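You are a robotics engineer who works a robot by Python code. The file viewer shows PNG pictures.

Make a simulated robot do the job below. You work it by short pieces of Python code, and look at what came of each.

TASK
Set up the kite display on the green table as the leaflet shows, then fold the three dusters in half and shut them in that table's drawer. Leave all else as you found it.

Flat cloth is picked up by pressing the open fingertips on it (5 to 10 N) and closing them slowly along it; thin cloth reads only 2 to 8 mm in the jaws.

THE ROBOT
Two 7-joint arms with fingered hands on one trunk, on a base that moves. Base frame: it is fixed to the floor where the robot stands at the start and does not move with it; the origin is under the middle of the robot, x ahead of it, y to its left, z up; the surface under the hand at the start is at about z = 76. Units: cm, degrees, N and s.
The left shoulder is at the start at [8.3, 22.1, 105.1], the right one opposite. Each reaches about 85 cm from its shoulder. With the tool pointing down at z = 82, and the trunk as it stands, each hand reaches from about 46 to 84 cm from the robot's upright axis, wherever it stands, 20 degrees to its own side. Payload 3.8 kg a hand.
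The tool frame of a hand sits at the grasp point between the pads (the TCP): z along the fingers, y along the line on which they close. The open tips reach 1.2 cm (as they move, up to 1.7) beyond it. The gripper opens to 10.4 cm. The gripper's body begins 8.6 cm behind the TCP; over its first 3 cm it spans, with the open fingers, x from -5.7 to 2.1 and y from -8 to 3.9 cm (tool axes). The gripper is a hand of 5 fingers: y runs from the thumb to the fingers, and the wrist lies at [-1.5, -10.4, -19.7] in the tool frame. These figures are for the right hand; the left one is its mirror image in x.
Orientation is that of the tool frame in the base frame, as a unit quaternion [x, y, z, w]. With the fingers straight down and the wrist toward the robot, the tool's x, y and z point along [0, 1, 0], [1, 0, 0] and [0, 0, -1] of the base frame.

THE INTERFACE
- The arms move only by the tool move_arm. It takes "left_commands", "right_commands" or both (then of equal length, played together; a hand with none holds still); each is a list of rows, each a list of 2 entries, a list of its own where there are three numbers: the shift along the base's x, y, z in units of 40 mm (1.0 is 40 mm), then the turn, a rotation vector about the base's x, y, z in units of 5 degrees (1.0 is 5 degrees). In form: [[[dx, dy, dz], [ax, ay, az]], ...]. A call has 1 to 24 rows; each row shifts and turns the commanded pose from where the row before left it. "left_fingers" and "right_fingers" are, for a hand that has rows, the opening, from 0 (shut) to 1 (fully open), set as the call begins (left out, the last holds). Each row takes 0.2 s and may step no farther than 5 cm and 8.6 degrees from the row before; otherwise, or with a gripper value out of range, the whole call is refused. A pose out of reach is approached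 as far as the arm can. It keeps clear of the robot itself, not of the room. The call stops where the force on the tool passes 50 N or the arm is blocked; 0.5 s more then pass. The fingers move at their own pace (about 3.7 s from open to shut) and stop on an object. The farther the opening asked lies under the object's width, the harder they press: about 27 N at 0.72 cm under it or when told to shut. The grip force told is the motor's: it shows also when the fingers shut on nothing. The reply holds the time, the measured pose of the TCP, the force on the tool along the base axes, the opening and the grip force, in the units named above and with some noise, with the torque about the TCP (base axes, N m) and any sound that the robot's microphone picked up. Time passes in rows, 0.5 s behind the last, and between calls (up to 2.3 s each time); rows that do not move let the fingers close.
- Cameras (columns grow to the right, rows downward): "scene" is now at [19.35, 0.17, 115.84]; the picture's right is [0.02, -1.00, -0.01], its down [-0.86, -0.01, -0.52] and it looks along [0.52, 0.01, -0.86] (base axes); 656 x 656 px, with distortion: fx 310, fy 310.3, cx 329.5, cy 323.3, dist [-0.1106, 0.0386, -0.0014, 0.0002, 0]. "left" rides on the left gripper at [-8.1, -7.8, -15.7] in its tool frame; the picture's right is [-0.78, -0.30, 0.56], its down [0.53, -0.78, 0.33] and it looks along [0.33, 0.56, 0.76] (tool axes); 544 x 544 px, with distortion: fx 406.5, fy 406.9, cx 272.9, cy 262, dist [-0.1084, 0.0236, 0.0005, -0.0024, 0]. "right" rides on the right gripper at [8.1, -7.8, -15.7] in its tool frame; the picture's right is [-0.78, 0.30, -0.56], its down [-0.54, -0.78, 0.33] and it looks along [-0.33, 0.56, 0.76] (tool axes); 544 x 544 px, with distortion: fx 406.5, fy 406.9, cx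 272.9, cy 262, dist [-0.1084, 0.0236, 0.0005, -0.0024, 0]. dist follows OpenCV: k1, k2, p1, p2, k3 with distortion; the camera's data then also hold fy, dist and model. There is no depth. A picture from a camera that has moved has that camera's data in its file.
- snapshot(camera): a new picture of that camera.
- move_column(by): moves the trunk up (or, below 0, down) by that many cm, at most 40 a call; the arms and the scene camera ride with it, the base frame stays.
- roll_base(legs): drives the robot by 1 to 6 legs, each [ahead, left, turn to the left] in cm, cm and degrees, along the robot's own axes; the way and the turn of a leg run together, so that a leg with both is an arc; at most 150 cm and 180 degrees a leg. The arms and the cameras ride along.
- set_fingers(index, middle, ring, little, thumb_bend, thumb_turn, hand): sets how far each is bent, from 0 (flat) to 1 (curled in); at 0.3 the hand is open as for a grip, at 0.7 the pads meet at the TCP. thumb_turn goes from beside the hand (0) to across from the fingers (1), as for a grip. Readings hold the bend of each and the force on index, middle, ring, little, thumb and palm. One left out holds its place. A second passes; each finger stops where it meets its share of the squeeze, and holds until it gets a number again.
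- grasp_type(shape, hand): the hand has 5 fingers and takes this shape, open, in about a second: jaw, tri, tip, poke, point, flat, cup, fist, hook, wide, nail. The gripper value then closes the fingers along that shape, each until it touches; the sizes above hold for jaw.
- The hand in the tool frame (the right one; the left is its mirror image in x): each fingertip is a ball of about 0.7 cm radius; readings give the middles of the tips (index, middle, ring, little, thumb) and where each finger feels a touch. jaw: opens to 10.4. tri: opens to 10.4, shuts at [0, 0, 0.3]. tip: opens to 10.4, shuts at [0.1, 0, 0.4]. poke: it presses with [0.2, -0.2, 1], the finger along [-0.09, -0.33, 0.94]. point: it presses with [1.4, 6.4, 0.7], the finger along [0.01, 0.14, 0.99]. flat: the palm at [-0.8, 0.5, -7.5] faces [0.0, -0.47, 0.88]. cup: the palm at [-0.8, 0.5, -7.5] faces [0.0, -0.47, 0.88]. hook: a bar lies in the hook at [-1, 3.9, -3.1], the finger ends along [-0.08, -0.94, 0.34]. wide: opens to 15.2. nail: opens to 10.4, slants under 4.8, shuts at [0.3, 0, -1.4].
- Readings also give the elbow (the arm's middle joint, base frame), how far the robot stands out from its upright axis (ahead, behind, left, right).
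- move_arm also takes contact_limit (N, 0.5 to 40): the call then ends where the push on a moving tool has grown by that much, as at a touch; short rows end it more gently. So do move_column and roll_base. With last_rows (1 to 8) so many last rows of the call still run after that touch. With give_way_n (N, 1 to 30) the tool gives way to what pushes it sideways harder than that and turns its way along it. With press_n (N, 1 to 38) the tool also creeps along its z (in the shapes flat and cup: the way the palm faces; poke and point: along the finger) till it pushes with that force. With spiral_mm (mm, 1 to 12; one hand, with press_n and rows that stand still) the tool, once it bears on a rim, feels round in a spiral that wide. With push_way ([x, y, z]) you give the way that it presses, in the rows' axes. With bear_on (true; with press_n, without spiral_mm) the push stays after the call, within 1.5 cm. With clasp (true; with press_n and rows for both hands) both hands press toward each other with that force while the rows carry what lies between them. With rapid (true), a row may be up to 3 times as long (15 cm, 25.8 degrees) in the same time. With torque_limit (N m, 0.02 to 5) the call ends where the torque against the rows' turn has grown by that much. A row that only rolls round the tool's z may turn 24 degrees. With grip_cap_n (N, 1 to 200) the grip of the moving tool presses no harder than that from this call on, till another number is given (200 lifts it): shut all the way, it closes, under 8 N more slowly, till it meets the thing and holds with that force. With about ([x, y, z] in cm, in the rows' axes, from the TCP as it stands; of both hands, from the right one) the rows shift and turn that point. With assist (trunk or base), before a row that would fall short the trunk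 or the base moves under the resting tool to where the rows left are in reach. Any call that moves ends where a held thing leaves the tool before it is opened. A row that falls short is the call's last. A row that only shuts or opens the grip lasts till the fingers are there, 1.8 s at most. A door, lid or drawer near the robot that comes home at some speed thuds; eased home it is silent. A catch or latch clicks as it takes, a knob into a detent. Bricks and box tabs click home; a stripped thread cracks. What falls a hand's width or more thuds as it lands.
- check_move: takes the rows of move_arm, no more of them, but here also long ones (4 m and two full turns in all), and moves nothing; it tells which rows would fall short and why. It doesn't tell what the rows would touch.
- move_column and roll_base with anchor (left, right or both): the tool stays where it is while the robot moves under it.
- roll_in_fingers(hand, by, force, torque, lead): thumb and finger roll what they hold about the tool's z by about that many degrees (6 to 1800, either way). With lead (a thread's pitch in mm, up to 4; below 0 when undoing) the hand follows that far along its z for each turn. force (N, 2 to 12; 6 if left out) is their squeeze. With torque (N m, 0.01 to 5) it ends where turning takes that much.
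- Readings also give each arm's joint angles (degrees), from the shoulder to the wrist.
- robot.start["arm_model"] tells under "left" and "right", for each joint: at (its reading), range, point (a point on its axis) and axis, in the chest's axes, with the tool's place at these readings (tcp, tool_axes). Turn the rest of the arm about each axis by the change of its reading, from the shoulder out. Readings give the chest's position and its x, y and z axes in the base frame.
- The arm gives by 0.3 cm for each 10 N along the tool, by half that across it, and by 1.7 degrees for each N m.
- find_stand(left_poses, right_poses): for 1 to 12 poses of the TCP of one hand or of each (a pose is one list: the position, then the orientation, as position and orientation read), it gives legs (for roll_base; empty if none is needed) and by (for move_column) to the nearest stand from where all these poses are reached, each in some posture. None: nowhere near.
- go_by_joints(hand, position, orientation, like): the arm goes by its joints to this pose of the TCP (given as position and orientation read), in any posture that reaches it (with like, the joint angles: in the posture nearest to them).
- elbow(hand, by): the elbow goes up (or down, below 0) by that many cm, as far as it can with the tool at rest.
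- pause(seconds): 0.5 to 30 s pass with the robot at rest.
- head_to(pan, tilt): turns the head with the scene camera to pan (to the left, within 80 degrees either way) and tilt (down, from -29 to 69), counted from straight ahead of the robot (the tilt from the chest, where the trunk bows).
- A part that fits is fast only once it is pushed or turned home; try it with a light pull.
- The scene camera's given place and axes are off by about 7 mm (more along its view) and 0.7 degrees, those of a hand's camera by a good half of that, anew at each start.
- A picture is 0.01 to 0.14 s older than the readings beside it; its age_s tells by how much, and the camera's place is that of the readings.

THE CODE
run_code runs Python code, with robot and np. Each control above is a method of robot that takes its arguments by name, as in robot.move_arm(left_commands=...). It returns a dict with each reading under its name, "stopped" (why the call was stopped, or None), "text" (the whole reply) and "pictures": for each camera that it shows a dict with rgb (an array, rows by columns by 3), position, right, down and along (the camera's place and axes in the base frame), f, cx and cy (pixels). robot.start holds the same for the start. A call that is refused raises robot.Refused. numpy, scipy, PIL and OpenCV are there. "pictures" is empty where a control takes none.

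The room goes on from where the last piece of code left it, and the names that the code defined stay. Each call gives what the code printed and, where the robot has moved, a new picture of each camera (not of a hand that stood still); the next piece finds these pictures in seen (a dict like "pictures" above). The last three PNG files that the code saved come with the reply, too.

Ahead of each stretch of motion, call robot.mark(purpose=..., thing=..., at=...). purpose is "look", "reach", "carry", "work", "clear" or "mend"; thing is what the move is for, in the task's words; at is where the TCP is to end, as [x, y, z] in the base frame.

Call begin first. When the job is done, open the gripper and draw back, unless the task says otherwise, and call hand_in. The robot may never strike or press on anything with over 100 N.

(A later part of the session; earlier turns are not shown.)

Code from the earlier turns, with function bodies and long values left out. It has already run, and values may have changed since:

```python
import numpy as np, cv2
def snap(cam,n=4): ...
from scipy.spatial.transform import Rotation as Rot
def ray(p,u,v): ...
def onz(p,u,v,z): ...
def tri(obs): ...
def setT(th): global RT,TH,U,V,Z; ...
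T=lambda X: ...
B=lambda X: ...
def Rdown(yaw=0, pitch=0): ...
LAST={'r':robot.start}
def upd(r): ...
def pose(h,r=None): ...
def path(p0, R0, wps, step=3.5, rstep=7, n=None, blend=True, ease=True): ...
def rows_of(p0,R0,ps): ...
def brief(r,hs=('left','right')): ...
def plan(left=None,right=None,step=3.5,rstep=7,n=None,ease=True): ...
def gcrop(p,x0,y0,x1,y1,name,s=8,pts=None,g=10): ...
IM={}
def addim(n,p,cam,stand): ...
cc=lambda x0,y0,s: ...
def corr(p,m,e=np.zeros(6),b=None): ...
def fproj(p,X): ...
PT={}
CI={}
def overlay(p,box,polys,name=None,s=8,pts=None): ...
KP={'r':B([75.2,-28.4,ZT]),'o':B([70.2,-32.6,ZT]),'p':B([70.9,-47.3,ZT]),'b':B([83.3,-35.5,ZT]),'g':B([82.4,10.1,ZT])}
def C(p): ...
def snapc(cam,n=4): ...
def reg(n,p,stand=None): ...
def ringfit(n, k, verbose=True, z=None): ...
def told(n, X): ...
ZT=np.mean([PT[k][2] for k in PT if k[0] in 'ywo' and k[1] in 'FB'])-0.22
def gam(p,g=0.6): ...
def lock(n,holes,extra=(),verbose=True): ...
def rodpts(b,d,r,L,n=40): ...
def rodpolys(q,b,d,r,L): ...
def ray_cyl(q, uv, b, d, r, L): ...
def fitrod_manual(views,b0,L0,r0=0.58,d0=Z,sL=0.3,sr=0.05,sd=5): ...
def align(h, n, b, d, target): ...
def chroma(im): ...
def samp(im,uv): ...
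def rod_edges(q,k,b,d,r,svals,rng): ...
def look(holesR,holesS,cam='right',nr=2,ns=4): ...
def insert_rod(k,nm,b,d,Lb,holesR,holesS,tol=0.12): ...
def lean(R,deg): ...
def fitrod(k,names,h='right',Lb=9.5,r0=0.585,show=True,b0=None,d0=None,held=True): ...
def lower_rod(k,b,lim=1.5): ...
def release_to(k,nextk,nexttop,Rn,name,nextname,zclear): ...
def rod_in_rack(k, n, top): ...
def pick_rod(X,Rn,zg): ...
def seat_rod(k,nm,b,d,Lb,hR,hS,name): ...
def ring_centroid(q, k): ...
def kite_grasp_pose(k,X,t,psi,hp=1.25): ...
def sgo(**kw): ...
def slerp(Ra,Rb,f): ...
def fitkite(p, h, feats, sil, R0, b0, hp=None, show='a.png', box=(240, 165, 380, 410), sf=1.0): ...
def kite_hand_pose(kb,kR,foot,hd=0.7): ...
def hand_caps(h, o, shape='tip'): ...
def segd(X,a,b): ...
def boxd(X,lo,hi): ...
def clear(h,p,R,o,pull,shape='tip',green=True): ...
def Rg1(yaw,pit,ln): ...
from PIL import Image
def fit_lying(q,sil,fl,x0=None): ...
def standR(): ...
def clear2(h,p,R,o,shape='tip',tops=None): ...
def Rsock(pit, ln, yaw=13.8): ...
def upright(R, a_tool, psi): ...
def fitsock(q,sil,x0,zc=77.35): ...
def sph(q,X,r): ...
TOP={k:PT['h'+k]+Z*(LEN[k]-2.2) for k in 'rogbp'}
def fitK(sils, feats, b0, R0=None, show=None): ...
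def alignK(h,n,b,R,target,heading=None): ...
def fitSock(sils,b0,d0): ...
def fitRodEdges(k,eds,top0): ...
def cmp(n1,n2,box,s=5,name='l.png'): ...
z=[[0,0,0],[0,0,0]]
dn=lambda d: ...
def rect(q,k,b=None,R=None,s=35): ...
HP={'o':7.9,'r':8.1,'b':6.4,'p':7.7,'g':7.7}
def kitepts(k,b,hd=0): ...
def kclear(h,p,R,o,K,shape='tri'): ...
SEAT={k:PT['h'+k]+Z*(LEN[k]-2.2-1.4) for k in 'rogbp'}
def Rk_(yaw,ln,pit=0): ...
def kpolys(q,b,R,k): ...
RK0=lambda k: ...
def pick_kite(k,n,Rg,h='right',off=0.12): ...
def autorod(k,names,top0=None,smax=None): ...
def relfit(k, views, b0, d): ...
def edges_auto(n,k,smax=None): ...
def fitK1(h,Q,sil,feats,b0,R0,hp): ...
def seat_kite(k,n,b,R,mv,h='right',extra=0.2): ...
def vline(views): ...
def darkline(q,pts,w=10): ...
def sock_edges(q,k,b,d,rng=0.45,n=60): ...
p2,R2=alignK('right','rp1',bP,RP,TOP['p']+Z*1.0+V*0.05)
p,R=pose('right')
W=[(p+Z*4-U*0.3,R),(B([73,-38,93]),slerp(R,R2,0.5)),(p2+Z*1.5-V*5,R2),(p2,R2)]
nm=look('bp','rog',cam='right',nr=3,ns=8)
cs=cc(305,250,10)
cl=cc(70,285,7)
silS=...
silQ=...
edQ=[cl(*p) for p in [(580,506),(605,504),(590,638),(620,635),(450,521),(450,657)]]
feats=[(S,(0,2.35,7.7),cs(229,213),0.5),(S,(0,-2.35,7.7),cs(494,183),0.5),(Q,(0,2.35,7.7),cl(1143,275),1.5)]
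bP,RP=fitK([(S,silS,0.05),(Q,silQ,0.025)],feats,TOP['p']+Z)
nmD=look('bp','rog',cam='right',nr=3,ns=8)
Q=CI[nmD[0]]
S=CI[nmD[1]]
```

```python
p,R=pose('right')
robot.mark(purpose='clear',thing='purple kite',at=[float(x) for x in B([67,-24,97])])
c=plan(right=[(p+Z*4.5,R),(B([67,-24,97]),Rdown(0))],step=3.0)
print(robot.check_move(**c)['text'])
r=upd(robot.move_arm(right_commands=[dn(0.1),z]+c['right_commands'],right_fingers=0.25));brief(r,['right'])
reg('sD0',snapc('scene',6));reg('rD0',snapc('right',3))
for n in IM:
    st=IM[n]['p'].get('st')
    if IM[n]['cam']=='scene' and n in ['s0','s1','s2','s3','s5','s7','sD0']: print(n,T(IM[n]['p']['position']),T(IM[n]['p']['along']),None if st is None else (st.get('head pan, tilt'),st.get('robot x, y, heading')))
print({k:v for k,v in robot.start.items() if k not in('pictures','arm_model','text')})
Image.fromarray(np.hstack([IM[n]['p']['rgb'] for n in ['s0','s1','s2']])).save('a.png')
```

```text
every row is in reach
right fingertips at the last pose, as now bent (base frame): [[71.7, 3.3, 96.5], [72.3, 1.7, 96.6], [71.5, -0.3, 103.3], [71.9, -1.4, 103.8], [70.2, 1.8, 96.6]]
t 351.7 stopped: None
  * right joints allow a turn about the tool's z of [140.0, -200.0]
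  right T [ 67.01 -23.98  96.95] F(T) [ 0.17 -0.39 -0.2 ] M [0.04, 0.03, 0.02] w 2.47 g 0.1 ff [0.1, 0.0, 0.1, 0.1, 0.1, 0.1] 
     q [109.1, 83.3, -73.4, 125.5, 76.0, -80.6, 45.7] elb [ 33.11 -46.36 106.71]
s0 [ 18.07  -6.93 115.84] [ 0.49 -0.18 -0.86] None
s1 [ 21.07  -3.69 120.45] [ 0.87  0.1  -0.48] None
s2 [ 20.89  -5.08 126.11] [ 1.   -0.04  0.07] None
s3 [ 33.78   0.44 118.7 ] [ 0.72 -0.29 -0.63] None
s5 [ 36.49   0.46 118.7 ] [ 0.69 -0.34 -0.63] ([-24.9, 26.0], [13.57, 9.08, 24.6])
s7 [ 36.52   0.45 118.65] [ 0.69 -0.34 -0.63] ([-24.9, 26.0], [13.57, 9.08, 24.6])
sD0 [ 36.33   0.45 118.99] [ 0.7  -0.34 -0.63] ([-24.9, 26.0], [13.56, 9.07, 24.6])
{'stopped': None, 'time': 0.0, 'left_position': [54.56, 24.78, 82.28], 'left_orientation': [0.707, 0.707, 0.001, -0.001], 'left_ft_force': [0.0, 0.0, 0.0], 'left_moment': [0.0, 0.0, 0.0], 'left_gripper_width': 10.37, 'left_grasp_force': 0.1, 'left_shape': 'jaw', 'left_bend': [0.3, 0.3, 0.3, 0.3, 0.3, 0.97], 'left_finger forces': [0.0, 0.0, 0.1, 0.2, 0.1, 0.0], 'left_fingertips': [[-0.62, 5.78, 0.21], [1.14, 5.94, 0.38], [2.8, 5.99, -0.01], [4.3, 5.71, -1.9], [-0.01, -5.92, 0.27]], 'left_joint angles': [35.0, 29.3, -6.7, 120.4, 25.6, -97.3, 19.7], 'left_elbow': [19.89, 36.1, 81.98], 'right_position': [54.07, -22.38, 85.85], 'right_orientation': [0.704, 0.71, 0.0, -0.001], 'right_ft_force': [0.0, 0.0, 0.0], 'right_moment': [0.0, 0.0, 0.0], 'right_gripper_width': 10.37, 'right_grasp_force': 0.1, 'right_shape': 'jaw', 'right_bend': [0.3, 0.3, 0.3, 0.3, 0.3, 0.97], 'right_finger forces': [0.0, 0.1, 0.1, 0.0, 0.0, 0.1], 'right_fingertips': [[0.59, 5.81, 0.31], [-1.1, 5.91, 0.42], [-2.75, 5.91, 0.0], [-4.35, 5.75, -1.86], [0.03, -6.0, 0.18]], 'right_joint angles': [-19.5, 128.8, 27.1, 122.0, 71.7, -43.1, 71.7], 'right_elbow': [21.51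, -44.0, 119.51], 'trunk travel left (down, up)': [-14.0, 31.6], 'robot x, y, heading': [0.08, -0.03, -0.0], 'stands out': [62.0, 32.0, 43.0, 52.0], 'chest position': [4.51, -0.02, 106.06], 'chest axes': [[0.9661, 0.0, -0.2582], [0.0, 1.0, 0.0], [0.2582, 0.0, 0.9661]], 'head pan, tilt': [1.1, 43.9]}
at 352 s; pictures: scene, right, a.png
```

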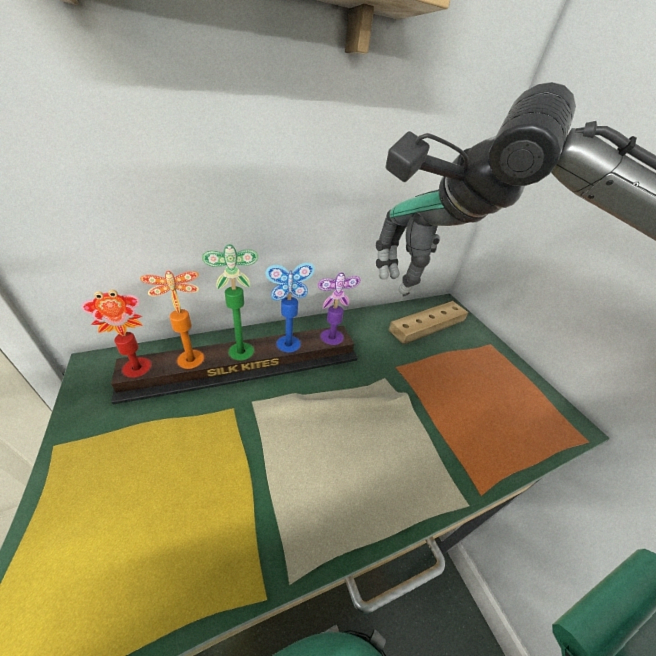

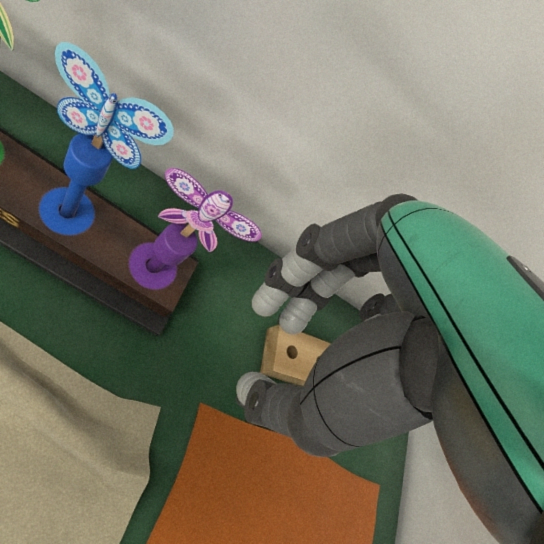

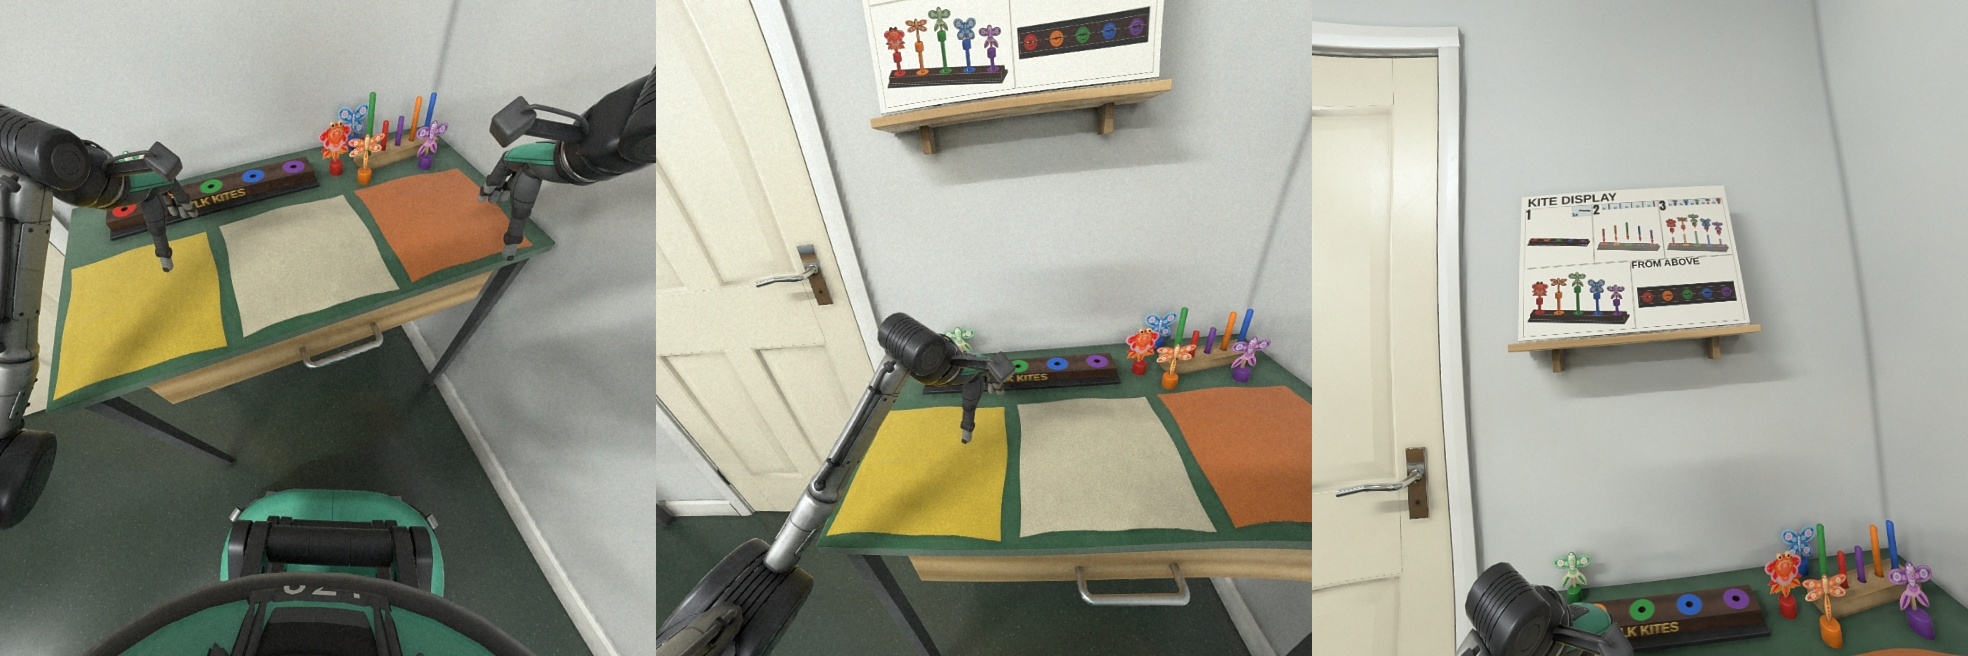

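```python
print([n for n in CI][:12])
A0=CI.get('s0') or C(IM['s0']['p']);A1=CI.get('s1') or C(IM['s1']['p']);A2=CI['sD0']
gcrop(gam(A0,0.8),130,250,540,420,'a.png',4,g=20)
gcrop(gam(A1,0.8),240,530,656,620,'b.png',4,g=20)
gcrop(gam(A2,0.8),330,520,470,630,'s.png',8,g=10);
```

```text
['s0', 's1', 's2', 'r0', 'l0', 's3', 'r3', 'l3', 's5', 'r5', 'l5', 'r6']
at 352 s; pictures: a.png, b.png, s.png
```

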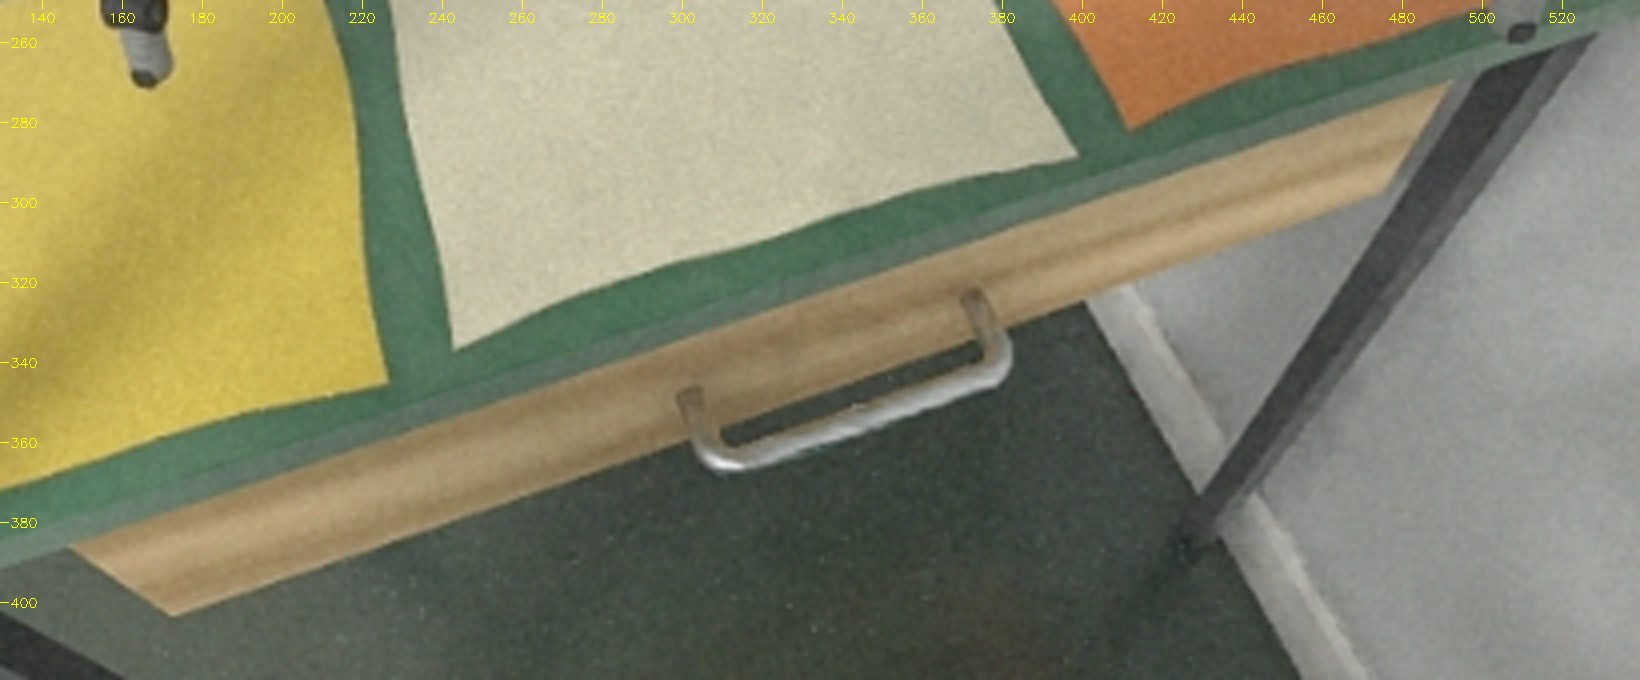

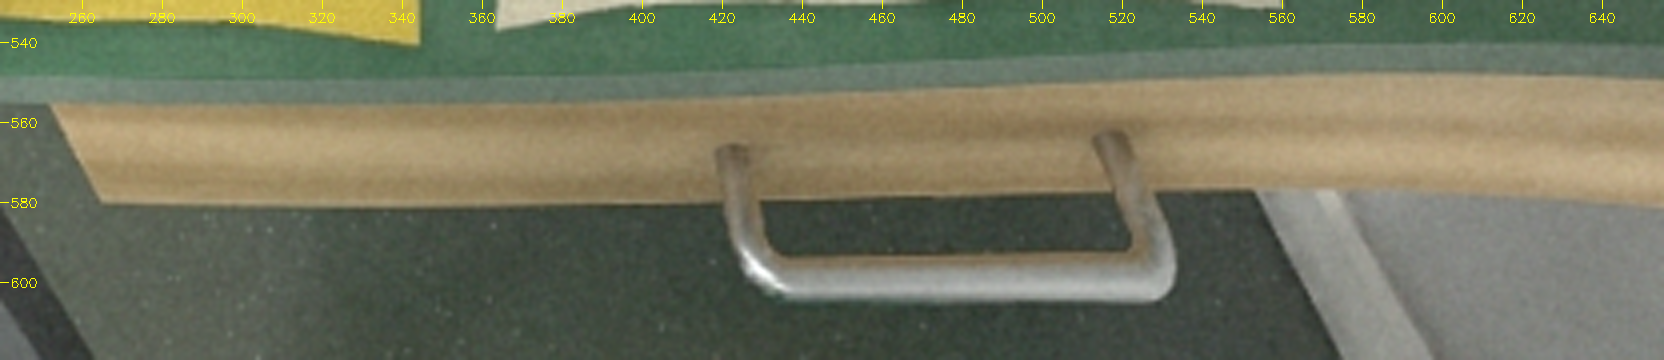

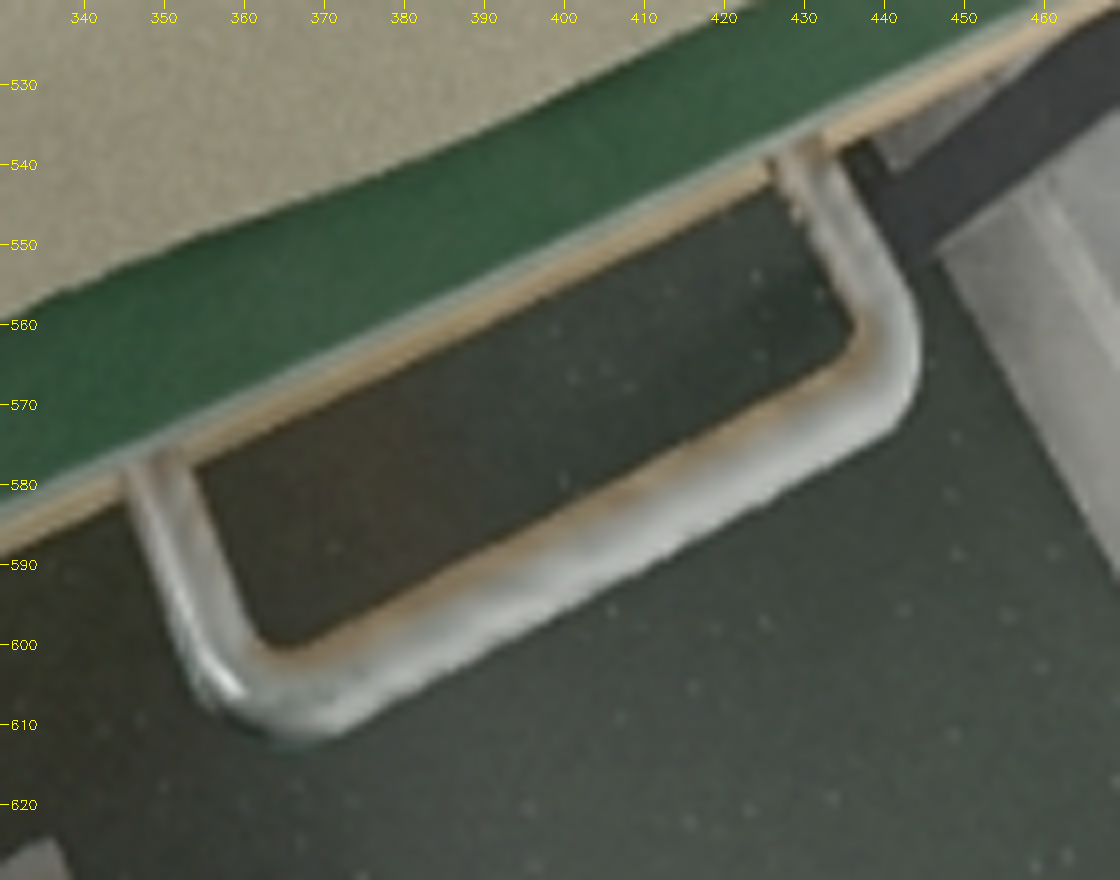

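```python
c0=cc(130,250,4);c1=cc(240,530,4);c2=cc(330,520,8)
for n,a,b_,d_ in [('foot L',(690,398),(731,154),(155,470)),('foot R',(973,298),(1110,140),(797,160)),('corner L',(715,462),(765,278),(245,705)),('corner R',(1003,368),(1160,280),(895,385))]:
    X,res=tri([(A0,*c0(*a)),(A1,*c1(*b_)),(A2,*c2(*d_))]);print(n,T(X),res)
def onu(q,px,u0,slope=-0.0):
    o,d=ray(q,*px);o=T(o);d=T(d);t=(u0+slope*o[1]-o[0])/(d[0]-slope*d[1]);return o+d*t
e=[T(onz(A0,*c0(*p),ZT)) for p in [(0,536),(400,412),(900,240),(1400,78)]];print('edge',e)
e2=[T(onz(A2,*c2(*p),ZT)) for p in [(0,503),(500,278),(1000,18)]];print(e2)
pf=np.polyfit([x[1] for x in e],[x[0] for x in e],1);print(pf)
for n,p in [('under edge',(400,438)),('front TL',(68,546)),('front BL',(175,616)),('front BR',(1386,192)),('front TR',(1453,80))]: print(n,onu(A0,c0(*p),pf[1]+(0.15 if n[0]=='f' else 0),pf[0]))
S=A2
DC={}
for n,p in {'yBL':(52.5,446),'yBR':(234,408.5),'yFR':(267,599),'wBL':(252.5,401),'wBR':(384,378),'wFR':(469,506.5),'wFL':(290,584),'oBL':(395.5,367.5),'oBR':(490,344.5),'oFR':(589,442.5),'oFL':(482,494.5)}.items(): print(n,T(onz(S,*p,76.17)),T(PT[n]) if n in PT else '')
print(T(PT['yFL']))
```

```text
foot L [ 41.51 -10.34  68.63] [0.07 0.09 0.03]
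foot R [ 41.78 -23.22  68.81] [0.07 0.09 0.1 ]
corner L [ 38.16 -10.57  68.71] [0.17 0.27 0.1 ]
corner R [ 38.19 -23.06  68.6 ] [0.1  0.04 0.14]
edge [array([40.65, 14.36, 75.95]), array([40.63, -0.05, 75.95]), array([ 41.31, -19.29,  75.95]), array([ 41.65, -42.1 ,  75.95])]
[array([41.07, -6.68, 75.95]), array([ 41.15, -14.63,  75.95]), array([ 41.51, -24.2 ,  75.95])]
[-0.02 40.83]
under edge [40.82  0.56 73.84]
front TL [40.72 13.11 73.72]
front BL [40.72 13.02 65.21]
front BR [ 41.89 -46.22  65.63]
front TR [ 41.89 -45.97  74.1 ]
yBL [66.79 24.94 76.17] [66.86 24.95 76.17]
yBR [66.83 -0.04 76.17] [67.    0.04 76.17]
yFR [41.84  0.09 76.17] [41.83  0.1  76.16]
wBL [67.52 -3.07 76.17] [67.51 -2.47 76.14]
wBR [ 66.21 -26.49  76.17] [ 67.73 -27.39  76.2 ]
wFR [ 42.36 -27.19  76.17] [ 42.47 -27.3   76.18]
wFL [42.31 -2.52 76.17] [42.3  -2.44 76.19]
oBL [ 67.95 -29.91  76.17] [ 68.16 -29.9   76.13]
oBR [ 68.12 -54.51  76.17] [ 68.28 -54.74  76.18]
oFR [ 43.04 -54.48  76.17] [ 43.11 -54.67  76.18]
oFL [ 43.   -30.06  76.17] [ 42.95 -29.81  76.17]
[41.69 24.79 76.18]
at 352 s; pictures: none, as the robot has not moved
```

```python
def topview(q,z0=76.17,u=(36,74),v=(30,-60),s=14,name=None,pts=None,grid=True):
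    vv,uu=np.meshgrid(np.arange(v[0],v[1],-1/s),np.arange(u[1],u[0],-1/s));X=B(np.c_[uu.ravel(),vv.ravel(),np.full(uu.size,z0)])
    uv=fproj(q,X).reshape(*uu.shape,2).astype(np.float32);im=cv2.remap(q['rgb'],uv[...,0],uv[...,1],cv2.INTER_CUBIC);raw=im.copy()
    f=lambda a,b:(int(round((v[0]-b)*s)),int(round((u[1]-a)*s)))
    if grid:
        for a in range(int(np.ceil(u[0]/5)*5),int(u[1])+1,5): cv2.line(im,f(a,v[0]),f(a,v[0]-0.7),(255,255,0));cv2.putText(im,str(a),(12,f(a,0)[1]+4),0,0.45,(255,255,0))
        for b in range(int(np.ceil(v[1]/5)*5),int(v[0])+1,5): cv2.line(im,f(u[1],b),f(u[1]-0.7,b),(255,255,0));cv2.putText(im,str(b),(f(0,b)[0]-10,24),0,0.45,(255,255,0))
    if pts is not None:
        for a in pts: cv2.drawMarker(im,f(a[0],a[1]),(255,0,255),cv2.MARKER_CROSS,14,1)
    if name: Image.fromarray(im).save(name)
    return im,raw
a,rawA=topview(CI['s0']);b_,rawB=topview(CI['sD0'])
Image.fromarray(np.vstack([a,b_])).save('a.png')
def span(raw,v0,u=(36,74),v=(30,-60),s=14):
    col=raw[:,int((v[0]-v0)*s)].astype(float);m=col[:,0]>col[:,1]*0.93;m&=col[:,0]>80
    i0=int((u[1]-55)*s);a=i0
    while m[a]: a-=1
    b=i0
    while b<len(m)-1 and m[b]: b+=1
    return u[1]-(a+.5)/s,u[1]-(b-.5)/s
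for v0 in [23,22,20,12,5,3,2,-4.5,-5.5,-8,-15,-22,-24.5,-25.5,-32,-33,-35,-42,-50,-51,-52]:
    x=span(rawB,v0);y=span(rawA,v0) if -27<v0<-2 else x;print(v0,np.round(x,1),np.round(y,1),'mid',round(np.mean(y),2),'len',round(y[0]-y[1],1))
```

```text
23 [67.  47.8] [67.  47.8] mid 57.43 len 19.2
22 [67.  46.3] [67.  46.3] mid 56.68 len 20.7
20 [67.1 45.4] [67.1 45.4] mid 56.25 len 21.7
12 [67.8 42.3] [67.8 42.3] mid 55.07 len 25.5
5 [67.1 42.4] [67.1 42.4] mid 54.75 len 24.7
3 [67.  42.2] [67.  42.2] mid 54.61 len 24.9
2 [67. 42.] [67. 42.] mid 54.54 len 25.0
-4.5 [67.4 42.7] [67.7 42.7] mid 55.18 len 25.0
-5.5 [67.4 42.8] [67.6 42.8] mid 55.21 len 24.8
-8 [67.5 43.1] [67.8 43. ] mid 55.43 len 24.8
-15 [66.2 43. ] [68.4 43. ] mid 55.68 len 25.4
-22 [65.6 43. ] [67.9 43. ] mid 55.46 len 24.9
-24.5 [65.9 42.8] [67.7 42.7] mid 55.18 len 25.0
-25.5 [66.1 42.7] [67.7 42.6] mid 55.14 len 25.1
-32 [68.3 43.3] [68.3 43.3] mid 55.82 len 25.0
-33 [68.3 43.5] [68.3 43.5] mid 55.89 len 24.9
-35 [68.5 43.7] [68.5 43.7] mid 56.07 len 24.8
-42 [69.2 43.5] [69.2 43.5] mid 56.36 len 25.6
-50 [68.5 43.5] [68.5 43.5] mid 56.0 len 24.9
-51 [68.5 43.4] [68.5 43.4] mid 55.96 len 25.1
-52 [68.5 43.3] [68.5 43.3] mid 55.93 len 25.2
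at 352 s; pictures: a.png
```

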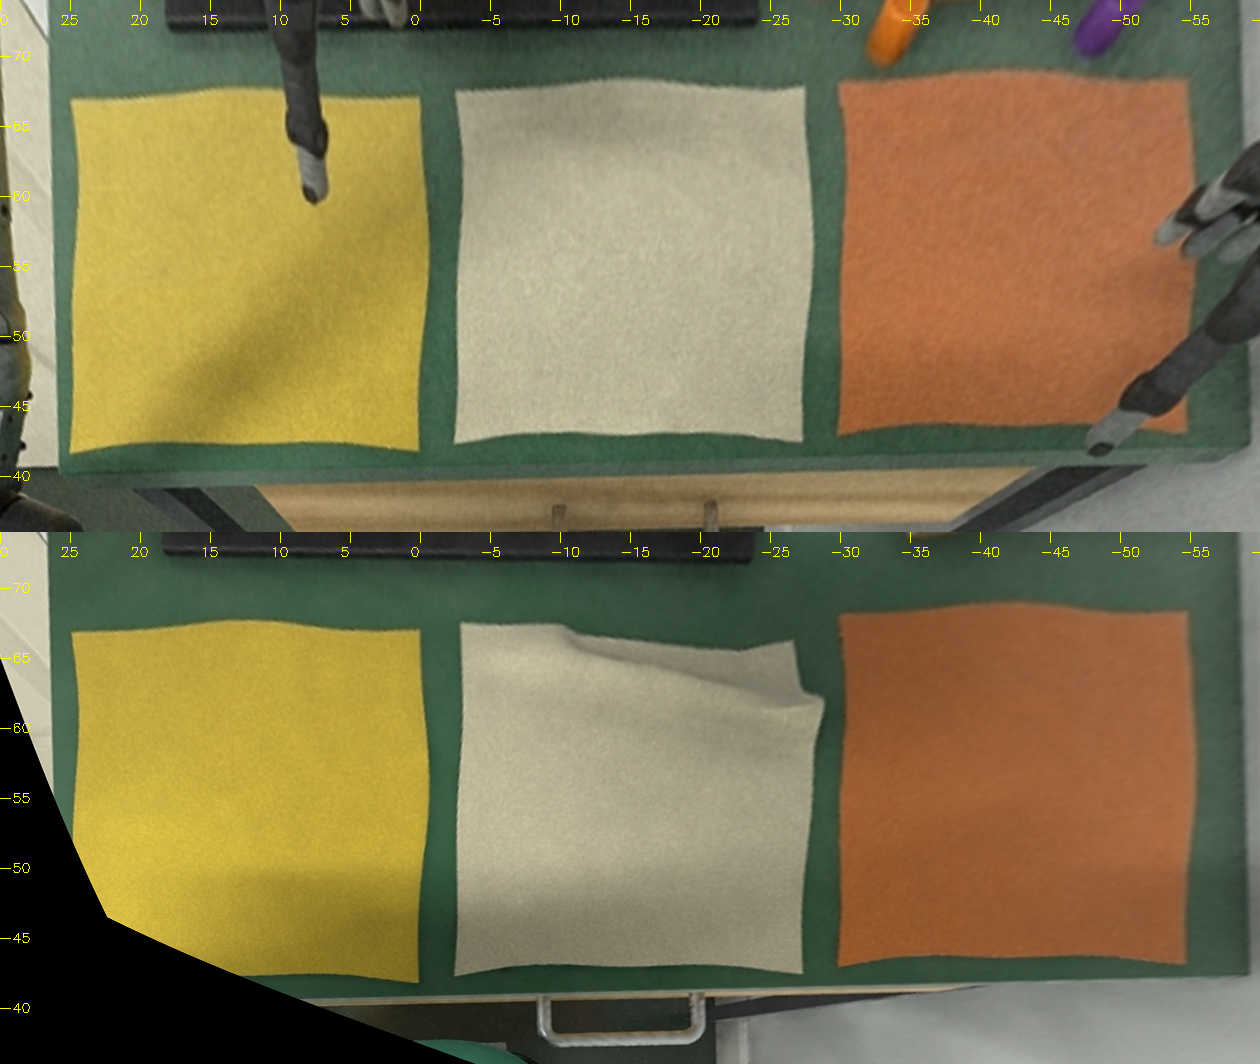

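```python
def basepose(r=None):
    x,y,h=(r or LAST['r'])['robot x, y, heading'];return np.array([x,y,0.]),Rot.from_euler('z',h,degrees=True).as_matrix()
def stand_of(ub,vb,hd): return B([ub,vb,0]),RT@Rot.from_euler('z',hd,degrees=True).as_matrix()
def emu(W,st):
    o,Rb=basepose();o2,R2=stand_of(*st);M=Rb@R2.T;return [(o+M@(p-o2),M@R) for p,R in W]
def echeck(st,left=None,right=None,n=24):
    kw={}
    if left: kw['left']=emu(left,st)
    if right: kw['right']=emu(right,st)
    t=robot.check_move(**plan(**kw,n=n,ease=False))['text'];return ' | '.join(l[:170] for l in t.split('\n') if 'fingertips at' not in l)
print(T(basepose()[0]))
TH=1.15;UT=RT@np.array([np.cos(np.radians(TH)),np.sin(np.radians(TH)),0]);VT=np.cross(Z,UT)
H=B([38.1,-16.7,68.7])
def hookpose(pit,d=0,dv=0,up=0):
    R=Rdown(TH,pit);return H-R@np.array([-1.3,3.9,-3.1])-UT*d+VT*dv+Z*up,R
for st in [(-8,5,TH),(-12,5,TH),(-12,0,TH),(-8,9,TH),(-16,0,TH)]:
    for pit in [50,65]:
        W=[hookpose(pit,2,0,8),hookpose(pit),hookpose(pit,24)]
        print(st,pit,echeck(st,right=W))
```

```text
[15.94  3.47  0.  ]
(-8, 5, 1.15) 50 right hand would fall short: row 4, 5, 6, 7, 8, 9, 10, 11, 16, 17, 18, 19, 20, 21, 22, 23, 24 (row 4: joint 4 at its end (1 is at the shoulder); short by 1.7 cm and 3.0 d
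(-8, 5, 1.15) 65 right hand would fall short: row 4, 5, 6, 7, 8, 9, 10, 11, 12, 17, 18, 19, 20, 21, 22, 23, 24 (row 4: joint 4 at its end (1 is at the shoulder); short by 1.9 cm and 4.0 d
(-12, 5, 1.15) 50 right hand would fall short: row 5, 6, 7, 8, 9, 10, 17, 18, 19, 20, 21, 22, 23, 24 (row 5: joint 4 at its end (1 is at the shoulder); short by 2.3 cm and 4.0 degrees; ano
(-12, 5, 1.15) 65 right hand would fall short: row 4, 5, 6, 7, 8, 9, 10, 11, 19, 20, 21, 22, 23, 24 (row 4: joint 4 at its end (1 is at the shoulder); short by 0.3 cm and 1.0 degrees; anot
(-12, 0, 1.15) 50 right hand would fall short: row 5, 6, 7, 8, 9, 10, 11, 17, 18, 19, 20, 21, 22, 23, 24 (row 5: joint 4 at its end (1 is at the shoulder); short by 2.6 cm and 5.0 degrees;
(-12, 0, 1.15) 65 right hand would fall short: row 4, 5, 6, 7, 8, 9, 10, 11, 12, 17, 18, 19, 20, 21, 22, 23, 24 (row 4: joint 4 at its end (1 is at the shoulder); short by 0.9 cm and 2.0 d
(-8, 9, 1.15) 50 right hand would fall short: row 4, 5, 6, 7, 8, 9, 10, 11, 16, 17, 18, 19, 20, 21, 22, 23, 24 (row 4: joint 4 at its end (1 is at the shoulder); short by 1.3 cm and 3.0 d
(-8, 9, 1.15) 65 right hand would fall short: row 4, 5, 6, 7, 8, 9, 10, 11, 12, 17, 18, 19, 20, 21, 22, 23, 24 (row 4: joint 4 at its end (1 is at the shoulder); short by 1.5 cm and 4.0 d
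(-16, 0, 1.15) 50 right hand would fall short: row 20, 21, 22, 23, 24 (row 20: the arm would meet the robot's body; short by 1.2 cm and 0.0 degrees; the last pose is in reach with the trun
(-16, 0, 1.15) 65 right hand would fall short: row 21, 22, 23, 24 (row 21: the arm would meet the robot's body; short by 2.6 cm and 0.0 degrees; no clear posture reaches the last pose from
at 352 s; pictures: scene
```

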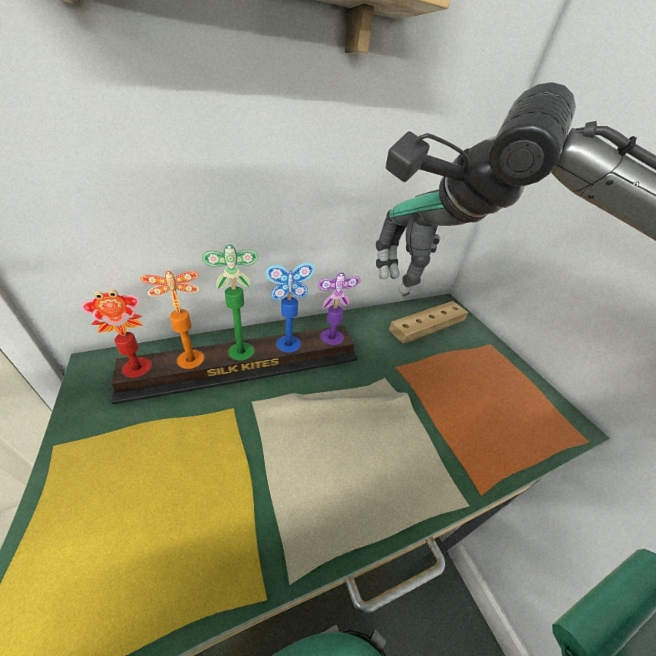

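```python
WRt=np.array([-1.5,-10.4,-19.7])
def bywrist(w,R,h='right'): return B(w)-R@(WRt*[1 if h=='right' else -1,1,1]),R
def approach(st,pit):
    ub,vb,_=st
    return [bywrist([ub+37,-20,99],Rdown(TH,10)),bywrist([max(ub+27,14),-19,83],Rdown(TH,30)),hookpose(pit,1.0,-2,5),hookpose(pit,0,-2)]
def rows_W(W,ns,h,st):
    p0,R0=pose(h);P=[]
    for (p,R),n in zip(emu(W,st),ns):
        P+=path(p0,R0,[(p,R)],n=n,ease=False);p0,R0=p,R
    return rows_of(*pose(h),P)
def chk(st,right=None,left=None,ns=None):
    kw={}
    if right: kw['right_commands']=rows_W(right,ns,'right',st)
    if left: kw['left_commands']=rows_W(left,ns,'left',st)
    t=robot.check_move(**kw)['text'];return ' | '.join(l[:230].replace(' hand would fall short','').replace('(1 is at the shoulder)','').replace('; with assist the robot looks for a place from which the rows are in reach','') for l in t.split('\n') if 'fingertips at' not in l)
for st in [(-12,0,TH),(-12,6,TH),(-12,12,TH),(-8,12,TH),(-12,8,12)]:
    for pit in [50,65]:
        W=approach(st,pit)+[hookpose(pit,24,-2)]
        print(st,pit,chk(st,right=W,ns=[3,3,3,3,12]))
```

```text
(-12, 0, 1.15) 50 right: row 18, 19, 20, 21, 22, 23, 24 (row 18: the arm would meet the robot's body; short by 1.9 cm and 0.0 degrees; the last pose is in reach with the trunk moved by -10.0 cm; with assist the robot looks for
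(-12, 0, 1.15) 65 right: row 18, 19, 20, 21, 22, 23, 24 (row 18: the arm would meet the robot's body; short by 1.0 cm and 0.0 degrees; no clear posture reaches the last pose from here; it does with the base 7.1 cm ahead and 7.
(-12, 6, 1.15) 50 every row is in reach
(-12, 6, 1.15) 65 every row is in reach
(-12, 12, 1.15) 50 every row is in reach
(-12, 12, 1.15) 65 every row is in reach
(-8, 12, 1.15) 50 every row is in reach
(-8, 12, 1.15) 65 every row is in reach
(-12, 8, 12) 50 right: row 5 (row 5: joint 4 at its end ; short by 3.8 cm and 7.0 degrees; another posture of the arm reaches the last pose; with assist the robot looks for a place from which the rows a
(-12, 8, 12) 65 right: row 5 (row 5: joint 4 at its end ; short by 3.8 cm and 7.0 degrees; another posture of the arm reaches the last pose; with assist the robot looks for a place from which the rows a
at 352 s; pictures: scene
```

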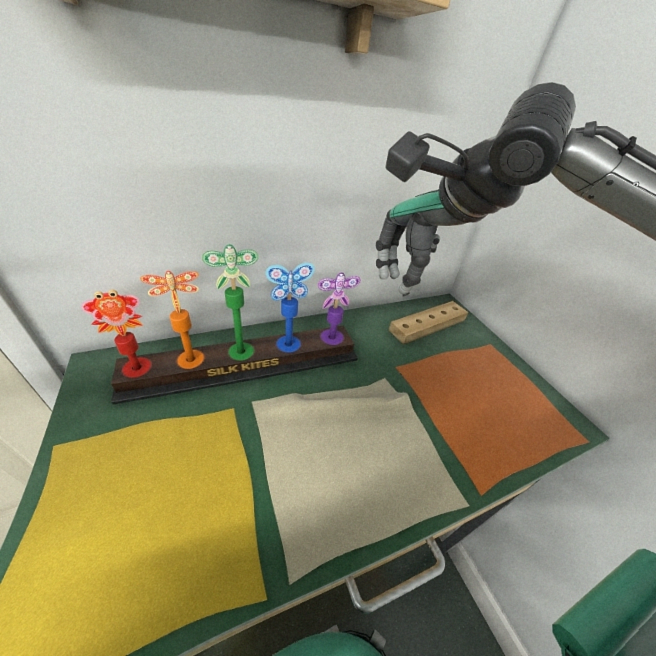

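```python
def pair(uc,vl,vr,zz,yl=-6,yr=6,ll=0,lr=0,pit=0):
    # lean>0: the hand comes from the left
    return (B([uc-0.02*vl,vl,zz]),Rk_(TH+yl,ll,pit)),(B([uc-0.02*vr,vr,zz]),Rk_(TH+yr,lr,pit))
def seq(L): return dict(left=[x[0] for x in L],right=[x[1] for x in L])
st=(-12,6,TH)
for name,vl,vr,sl in [('yellow',22.7,2.2,-3),('white',-4.7,-25.2,-30),('white',-4.7,-25.2,-16.5)]:
    L=[pair(50,vl,vr,92),pair(54.6,vl,vr,77),pair(54.6,vl,vr,90),pair(41,sl+10.2,sl-10.2,82),pair(28,sl+10.2,sl-10.2,68)]
    print(name,sl,chk(st,**seq(L),ns=[5,4,3,6,6]))
o,Rb=basepose();o2,R2=stand_of(*st);Rm=Rb@Rot.from_euler('z',-1,degrees=True).as_matrix();d=Rm.T@(o2-o);print(d)
```

```text
yellow -3 every row is in reach
white -30 left: row 18 (row 18: joint 2 at its end ; short by 0.8 cm and 0.0 degrees; another posture of the arm reaches the last pose; with assist the robot looks for a place from which the rows 
white -16.5 every row is in reach
[-27.83   3.55   0.  ]
at 352 s; pictures: scene
```

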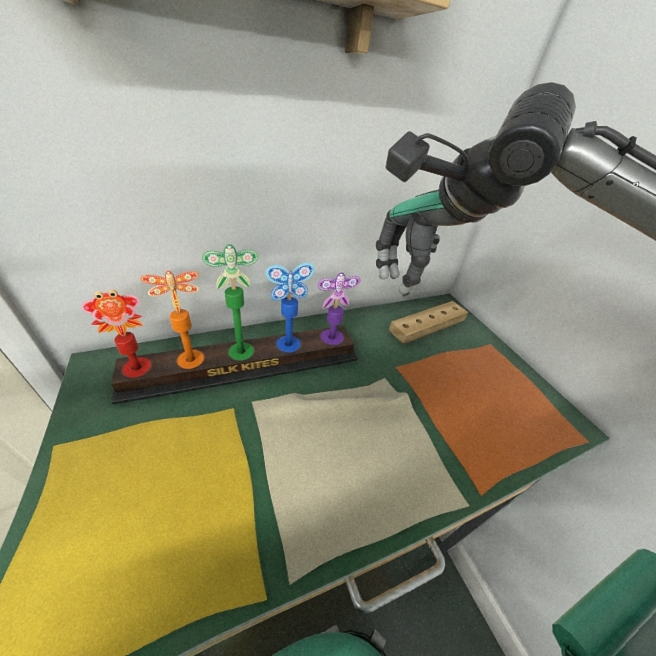

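```python
import inspect
for c in ['scene','left','right']:
    p=snapc(c); Image.fromarray(p['rgb']).save(f'/tmp/now_{c}.png')
print(LAST['r']['text'])
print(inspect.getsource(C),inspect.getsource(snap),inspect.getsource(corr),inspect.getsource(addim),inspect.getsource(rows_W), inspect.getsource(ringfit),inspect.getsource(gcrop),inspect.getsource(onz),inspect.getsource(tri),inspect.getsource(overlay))
```

```text
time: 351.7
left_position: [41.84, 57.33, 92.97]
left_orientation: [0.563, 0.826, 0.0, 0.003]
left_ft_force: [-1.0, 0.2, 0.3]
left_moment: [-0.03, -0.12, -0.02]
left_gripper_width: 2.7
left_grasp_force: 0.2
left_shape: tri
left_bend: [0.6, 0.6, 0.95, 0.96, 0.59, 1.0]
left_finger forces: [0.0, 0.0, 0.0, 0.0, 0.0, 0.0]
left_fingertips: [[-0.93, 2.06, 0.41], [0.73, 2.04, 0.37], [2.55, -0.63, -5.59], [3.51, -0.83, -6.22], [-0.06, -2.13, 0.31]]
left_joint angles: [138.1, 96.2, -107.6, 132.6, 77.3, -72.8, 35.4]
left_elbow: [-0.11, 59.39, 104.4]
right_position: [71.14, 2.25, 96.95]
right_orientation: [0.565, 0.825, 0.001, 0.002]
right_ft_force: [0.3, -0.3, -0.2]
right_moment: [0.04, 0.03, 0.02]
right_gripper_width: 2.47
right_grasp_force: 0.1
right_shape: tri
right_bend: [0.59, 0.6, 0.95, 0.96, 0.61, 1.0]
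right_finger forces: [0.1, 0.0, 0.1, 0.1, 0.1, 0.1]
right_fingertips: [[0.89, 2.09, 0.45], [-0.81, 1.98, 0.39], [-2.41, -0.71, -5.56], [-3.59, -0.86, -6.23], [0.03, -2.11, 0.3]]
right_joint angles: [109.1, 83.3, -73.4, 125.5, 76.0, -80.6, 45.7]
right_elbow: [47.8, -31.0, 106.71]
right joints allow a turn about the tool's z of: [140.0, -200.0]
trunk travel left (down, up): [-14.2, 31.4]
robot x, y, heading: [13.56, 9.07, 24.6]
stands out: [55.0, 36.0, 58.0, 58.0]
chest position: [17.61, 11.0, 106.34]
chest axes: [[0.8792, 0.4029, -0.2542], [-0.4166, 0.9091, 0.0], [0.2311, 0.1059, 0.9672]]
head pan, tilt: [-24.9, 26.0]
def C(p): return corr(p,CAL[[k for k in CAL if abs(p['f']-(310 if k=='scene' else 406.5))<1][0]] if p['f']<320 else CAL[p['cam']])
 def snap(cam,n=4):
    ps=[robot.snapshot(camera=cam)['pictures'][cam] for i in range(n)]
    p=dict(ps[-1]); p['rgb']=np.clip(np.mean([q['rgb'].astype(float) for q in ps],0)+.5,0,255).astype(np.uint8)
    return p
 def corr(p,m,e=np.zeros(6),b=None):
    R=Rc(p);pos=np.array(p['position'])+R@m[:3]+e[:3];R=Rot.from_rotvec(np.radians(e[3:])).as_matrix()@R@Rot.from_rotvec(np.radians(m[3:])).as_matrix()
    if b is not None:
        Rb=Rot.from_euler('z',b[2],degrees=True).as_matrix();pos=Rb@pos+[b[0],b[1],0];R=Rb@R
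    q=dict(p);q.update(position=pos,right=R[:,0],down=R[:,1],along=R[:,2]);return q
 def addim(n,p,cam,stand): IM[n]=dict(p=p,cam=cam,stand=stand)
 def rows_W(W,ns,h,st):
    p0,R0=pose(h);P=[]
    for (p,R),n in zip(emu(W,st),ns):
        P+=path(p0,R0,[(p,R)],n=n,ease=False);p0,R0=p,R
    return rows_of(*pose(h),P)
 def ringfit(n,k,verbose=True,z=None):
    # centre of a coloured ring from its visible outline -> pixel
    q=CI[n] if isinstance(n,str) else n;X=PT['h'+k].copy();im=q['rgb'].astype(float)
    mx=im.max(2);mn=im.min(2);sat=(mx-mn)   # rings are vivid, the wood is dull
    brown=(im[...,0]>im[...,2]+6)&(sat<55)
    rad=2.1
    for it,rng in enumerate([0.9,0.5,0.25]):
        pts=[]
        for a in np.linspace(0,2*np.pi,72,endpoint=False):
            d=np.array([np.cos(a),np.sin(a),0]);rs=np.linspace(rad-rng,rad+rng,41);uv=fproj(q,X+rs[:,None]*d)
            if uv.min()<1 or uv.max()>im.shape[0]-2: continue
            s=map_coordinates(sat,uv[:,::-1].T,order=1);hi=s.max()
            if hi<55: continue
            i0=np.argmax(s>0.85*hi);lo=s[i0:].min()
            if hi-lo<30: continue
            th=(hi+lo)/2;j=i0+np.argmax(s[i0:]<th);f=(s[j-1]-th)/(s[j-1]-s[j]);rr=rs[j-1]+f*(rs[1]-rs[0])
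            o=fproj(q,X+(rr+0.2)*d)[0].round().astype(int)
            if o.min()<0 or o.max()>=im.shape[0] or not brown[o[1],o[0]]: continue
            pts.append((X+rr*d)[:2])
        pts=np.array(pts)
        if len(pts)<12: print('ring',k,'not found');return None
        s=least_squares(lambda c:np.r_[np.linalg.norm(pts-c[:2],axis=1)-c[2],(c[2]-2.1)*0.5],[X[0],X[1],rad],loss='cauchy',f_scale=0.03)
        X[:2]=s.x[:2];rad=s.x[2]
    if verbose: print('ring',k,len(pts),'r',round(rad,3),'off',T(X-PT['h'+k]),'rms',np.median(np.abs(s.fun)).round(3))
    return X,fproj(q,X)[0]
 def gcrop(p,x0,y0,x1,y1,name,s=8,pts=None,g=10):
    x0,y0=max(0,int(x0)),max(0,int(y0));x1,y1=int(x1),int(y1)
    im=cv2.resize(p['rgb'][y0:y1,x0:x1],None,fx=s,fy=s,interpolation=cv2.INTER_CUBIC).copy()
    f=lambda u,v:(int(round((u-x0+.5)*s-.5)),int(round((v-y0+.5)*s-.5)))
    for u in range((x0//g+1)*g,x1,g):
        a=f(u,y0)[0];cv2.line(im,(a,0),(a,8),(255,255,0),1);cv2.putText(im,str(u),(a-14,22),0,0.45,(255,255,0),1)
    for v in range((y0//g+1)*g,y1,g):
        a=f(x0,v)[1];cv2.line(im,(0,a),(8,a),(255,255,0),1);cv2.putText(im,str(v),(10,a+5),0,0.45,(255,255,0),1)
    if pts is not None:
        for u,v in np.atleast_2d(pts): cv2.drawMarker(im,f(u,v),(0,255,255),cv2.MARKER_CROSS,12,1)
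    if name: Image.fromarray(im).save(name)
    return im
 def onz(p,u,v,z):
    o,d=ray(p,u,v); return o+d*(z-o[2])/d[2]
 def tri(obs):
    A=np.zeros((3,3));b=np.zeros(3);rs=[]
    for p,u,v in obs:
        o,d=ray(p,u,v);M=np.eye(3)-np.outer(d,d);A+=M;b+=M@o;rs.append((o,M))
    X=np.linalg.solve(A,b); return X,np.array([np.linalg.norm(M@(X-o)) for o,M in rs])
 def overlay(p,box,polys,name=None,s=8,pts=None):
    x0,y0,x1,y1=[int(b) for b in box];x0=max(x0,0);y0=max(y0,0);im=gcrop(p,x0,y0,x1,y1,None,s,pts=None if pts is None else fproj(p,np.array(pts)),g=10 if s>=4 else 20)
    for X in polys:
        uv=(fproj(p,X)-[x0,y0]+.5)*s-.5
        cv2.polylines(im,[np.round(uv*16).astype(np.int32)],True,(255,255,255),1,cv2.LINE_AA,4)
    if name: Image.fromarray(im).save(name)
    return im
at 352 s; pictures: now_scene.png, now_left.png, now_right.png
```

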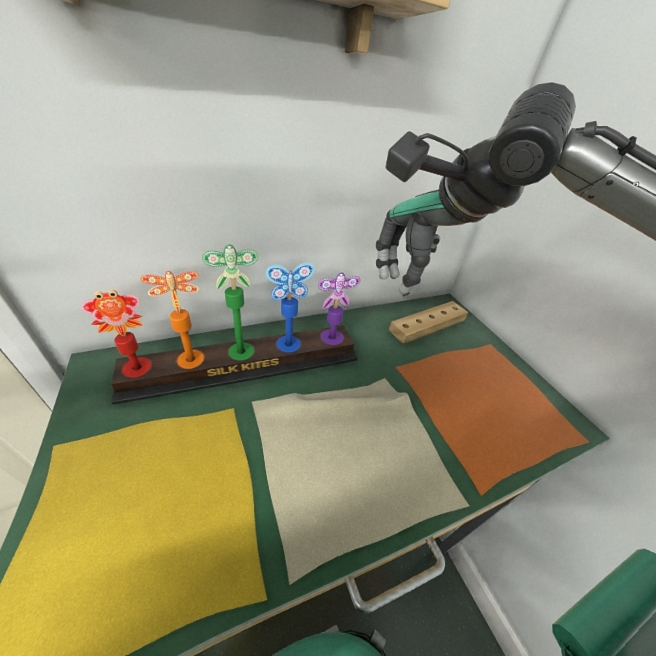

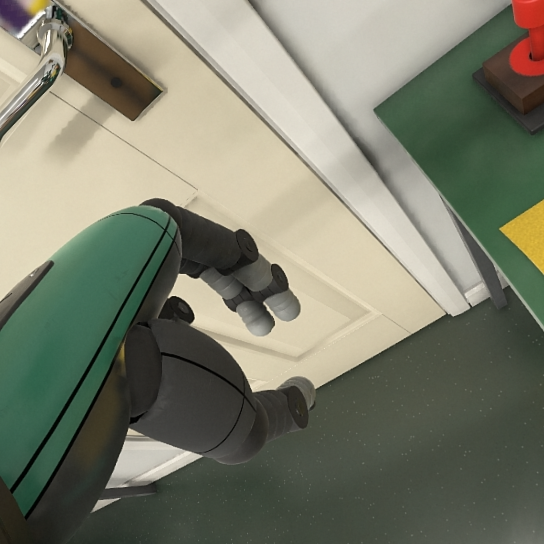

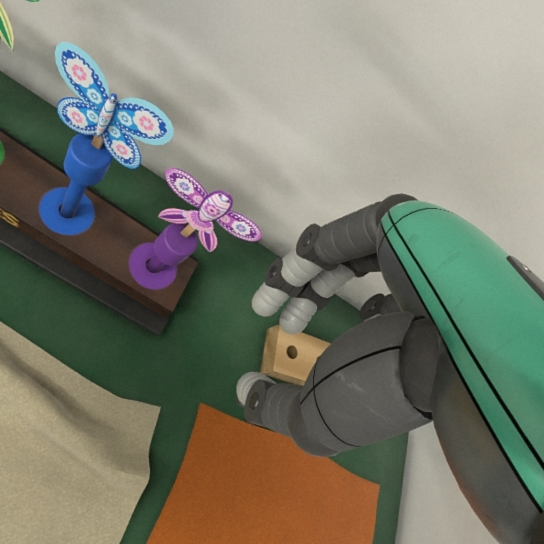

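```python
pre=snapc('scene'); reg('pre_drawer',pre)
hp=hookpose(55,0,-2)
robot.mark(purpose='reach',thing='drawer',at=hp[0].round(1).tolist())
r=upd(robot.roll_base(legs=[[-27.83,3.55,-1.95]])); brief(r); print(r['robot x, y, heading'], T(basepose()[0]))
r=upd(robot.head_to(pan=-14,tilt=36)); print(r['head pan, tilt'])
p=snapc('scene'); Image.fromarray(p['rgb']).save('/tmp/s.png'); s3=p
```

```text
t 353.7 stopped: None
  left T [32.52 39.12 92.82] F(T) [-0.09  0.04  0.2 ] M [0.0, -0.01, 0.01] w 2.7 g 0.0 ff [0.1, 0.0, 0.0, 0.0, 0.0, 0.0] 
     q [138.1, 95.9, -107.5, 132.5, 77.4, -73.2, 35.5] elb [ -5.24  57.64 104.49]
  right T [ 37.93 -23.03  96.81] F(T) [ 0.04 -0.45 -0.6 ] M [0.07, -0.01, 0.02] w 2.43 g 0.0 ff [0.0, 0.1, 0.0, 0.1, 0.0, 0.0] 
     q [109.1, 83.2, -73.4, 125.3, 76.0, -80.7, 45.7] elb [  3.26 -44.37 106.71]
[-13.98, 0.84, 23.0] [-12.7    5.91   0.  ]
[-14.0, 36.0]
at 355 s; pictures: scene, right, left, s.png
```

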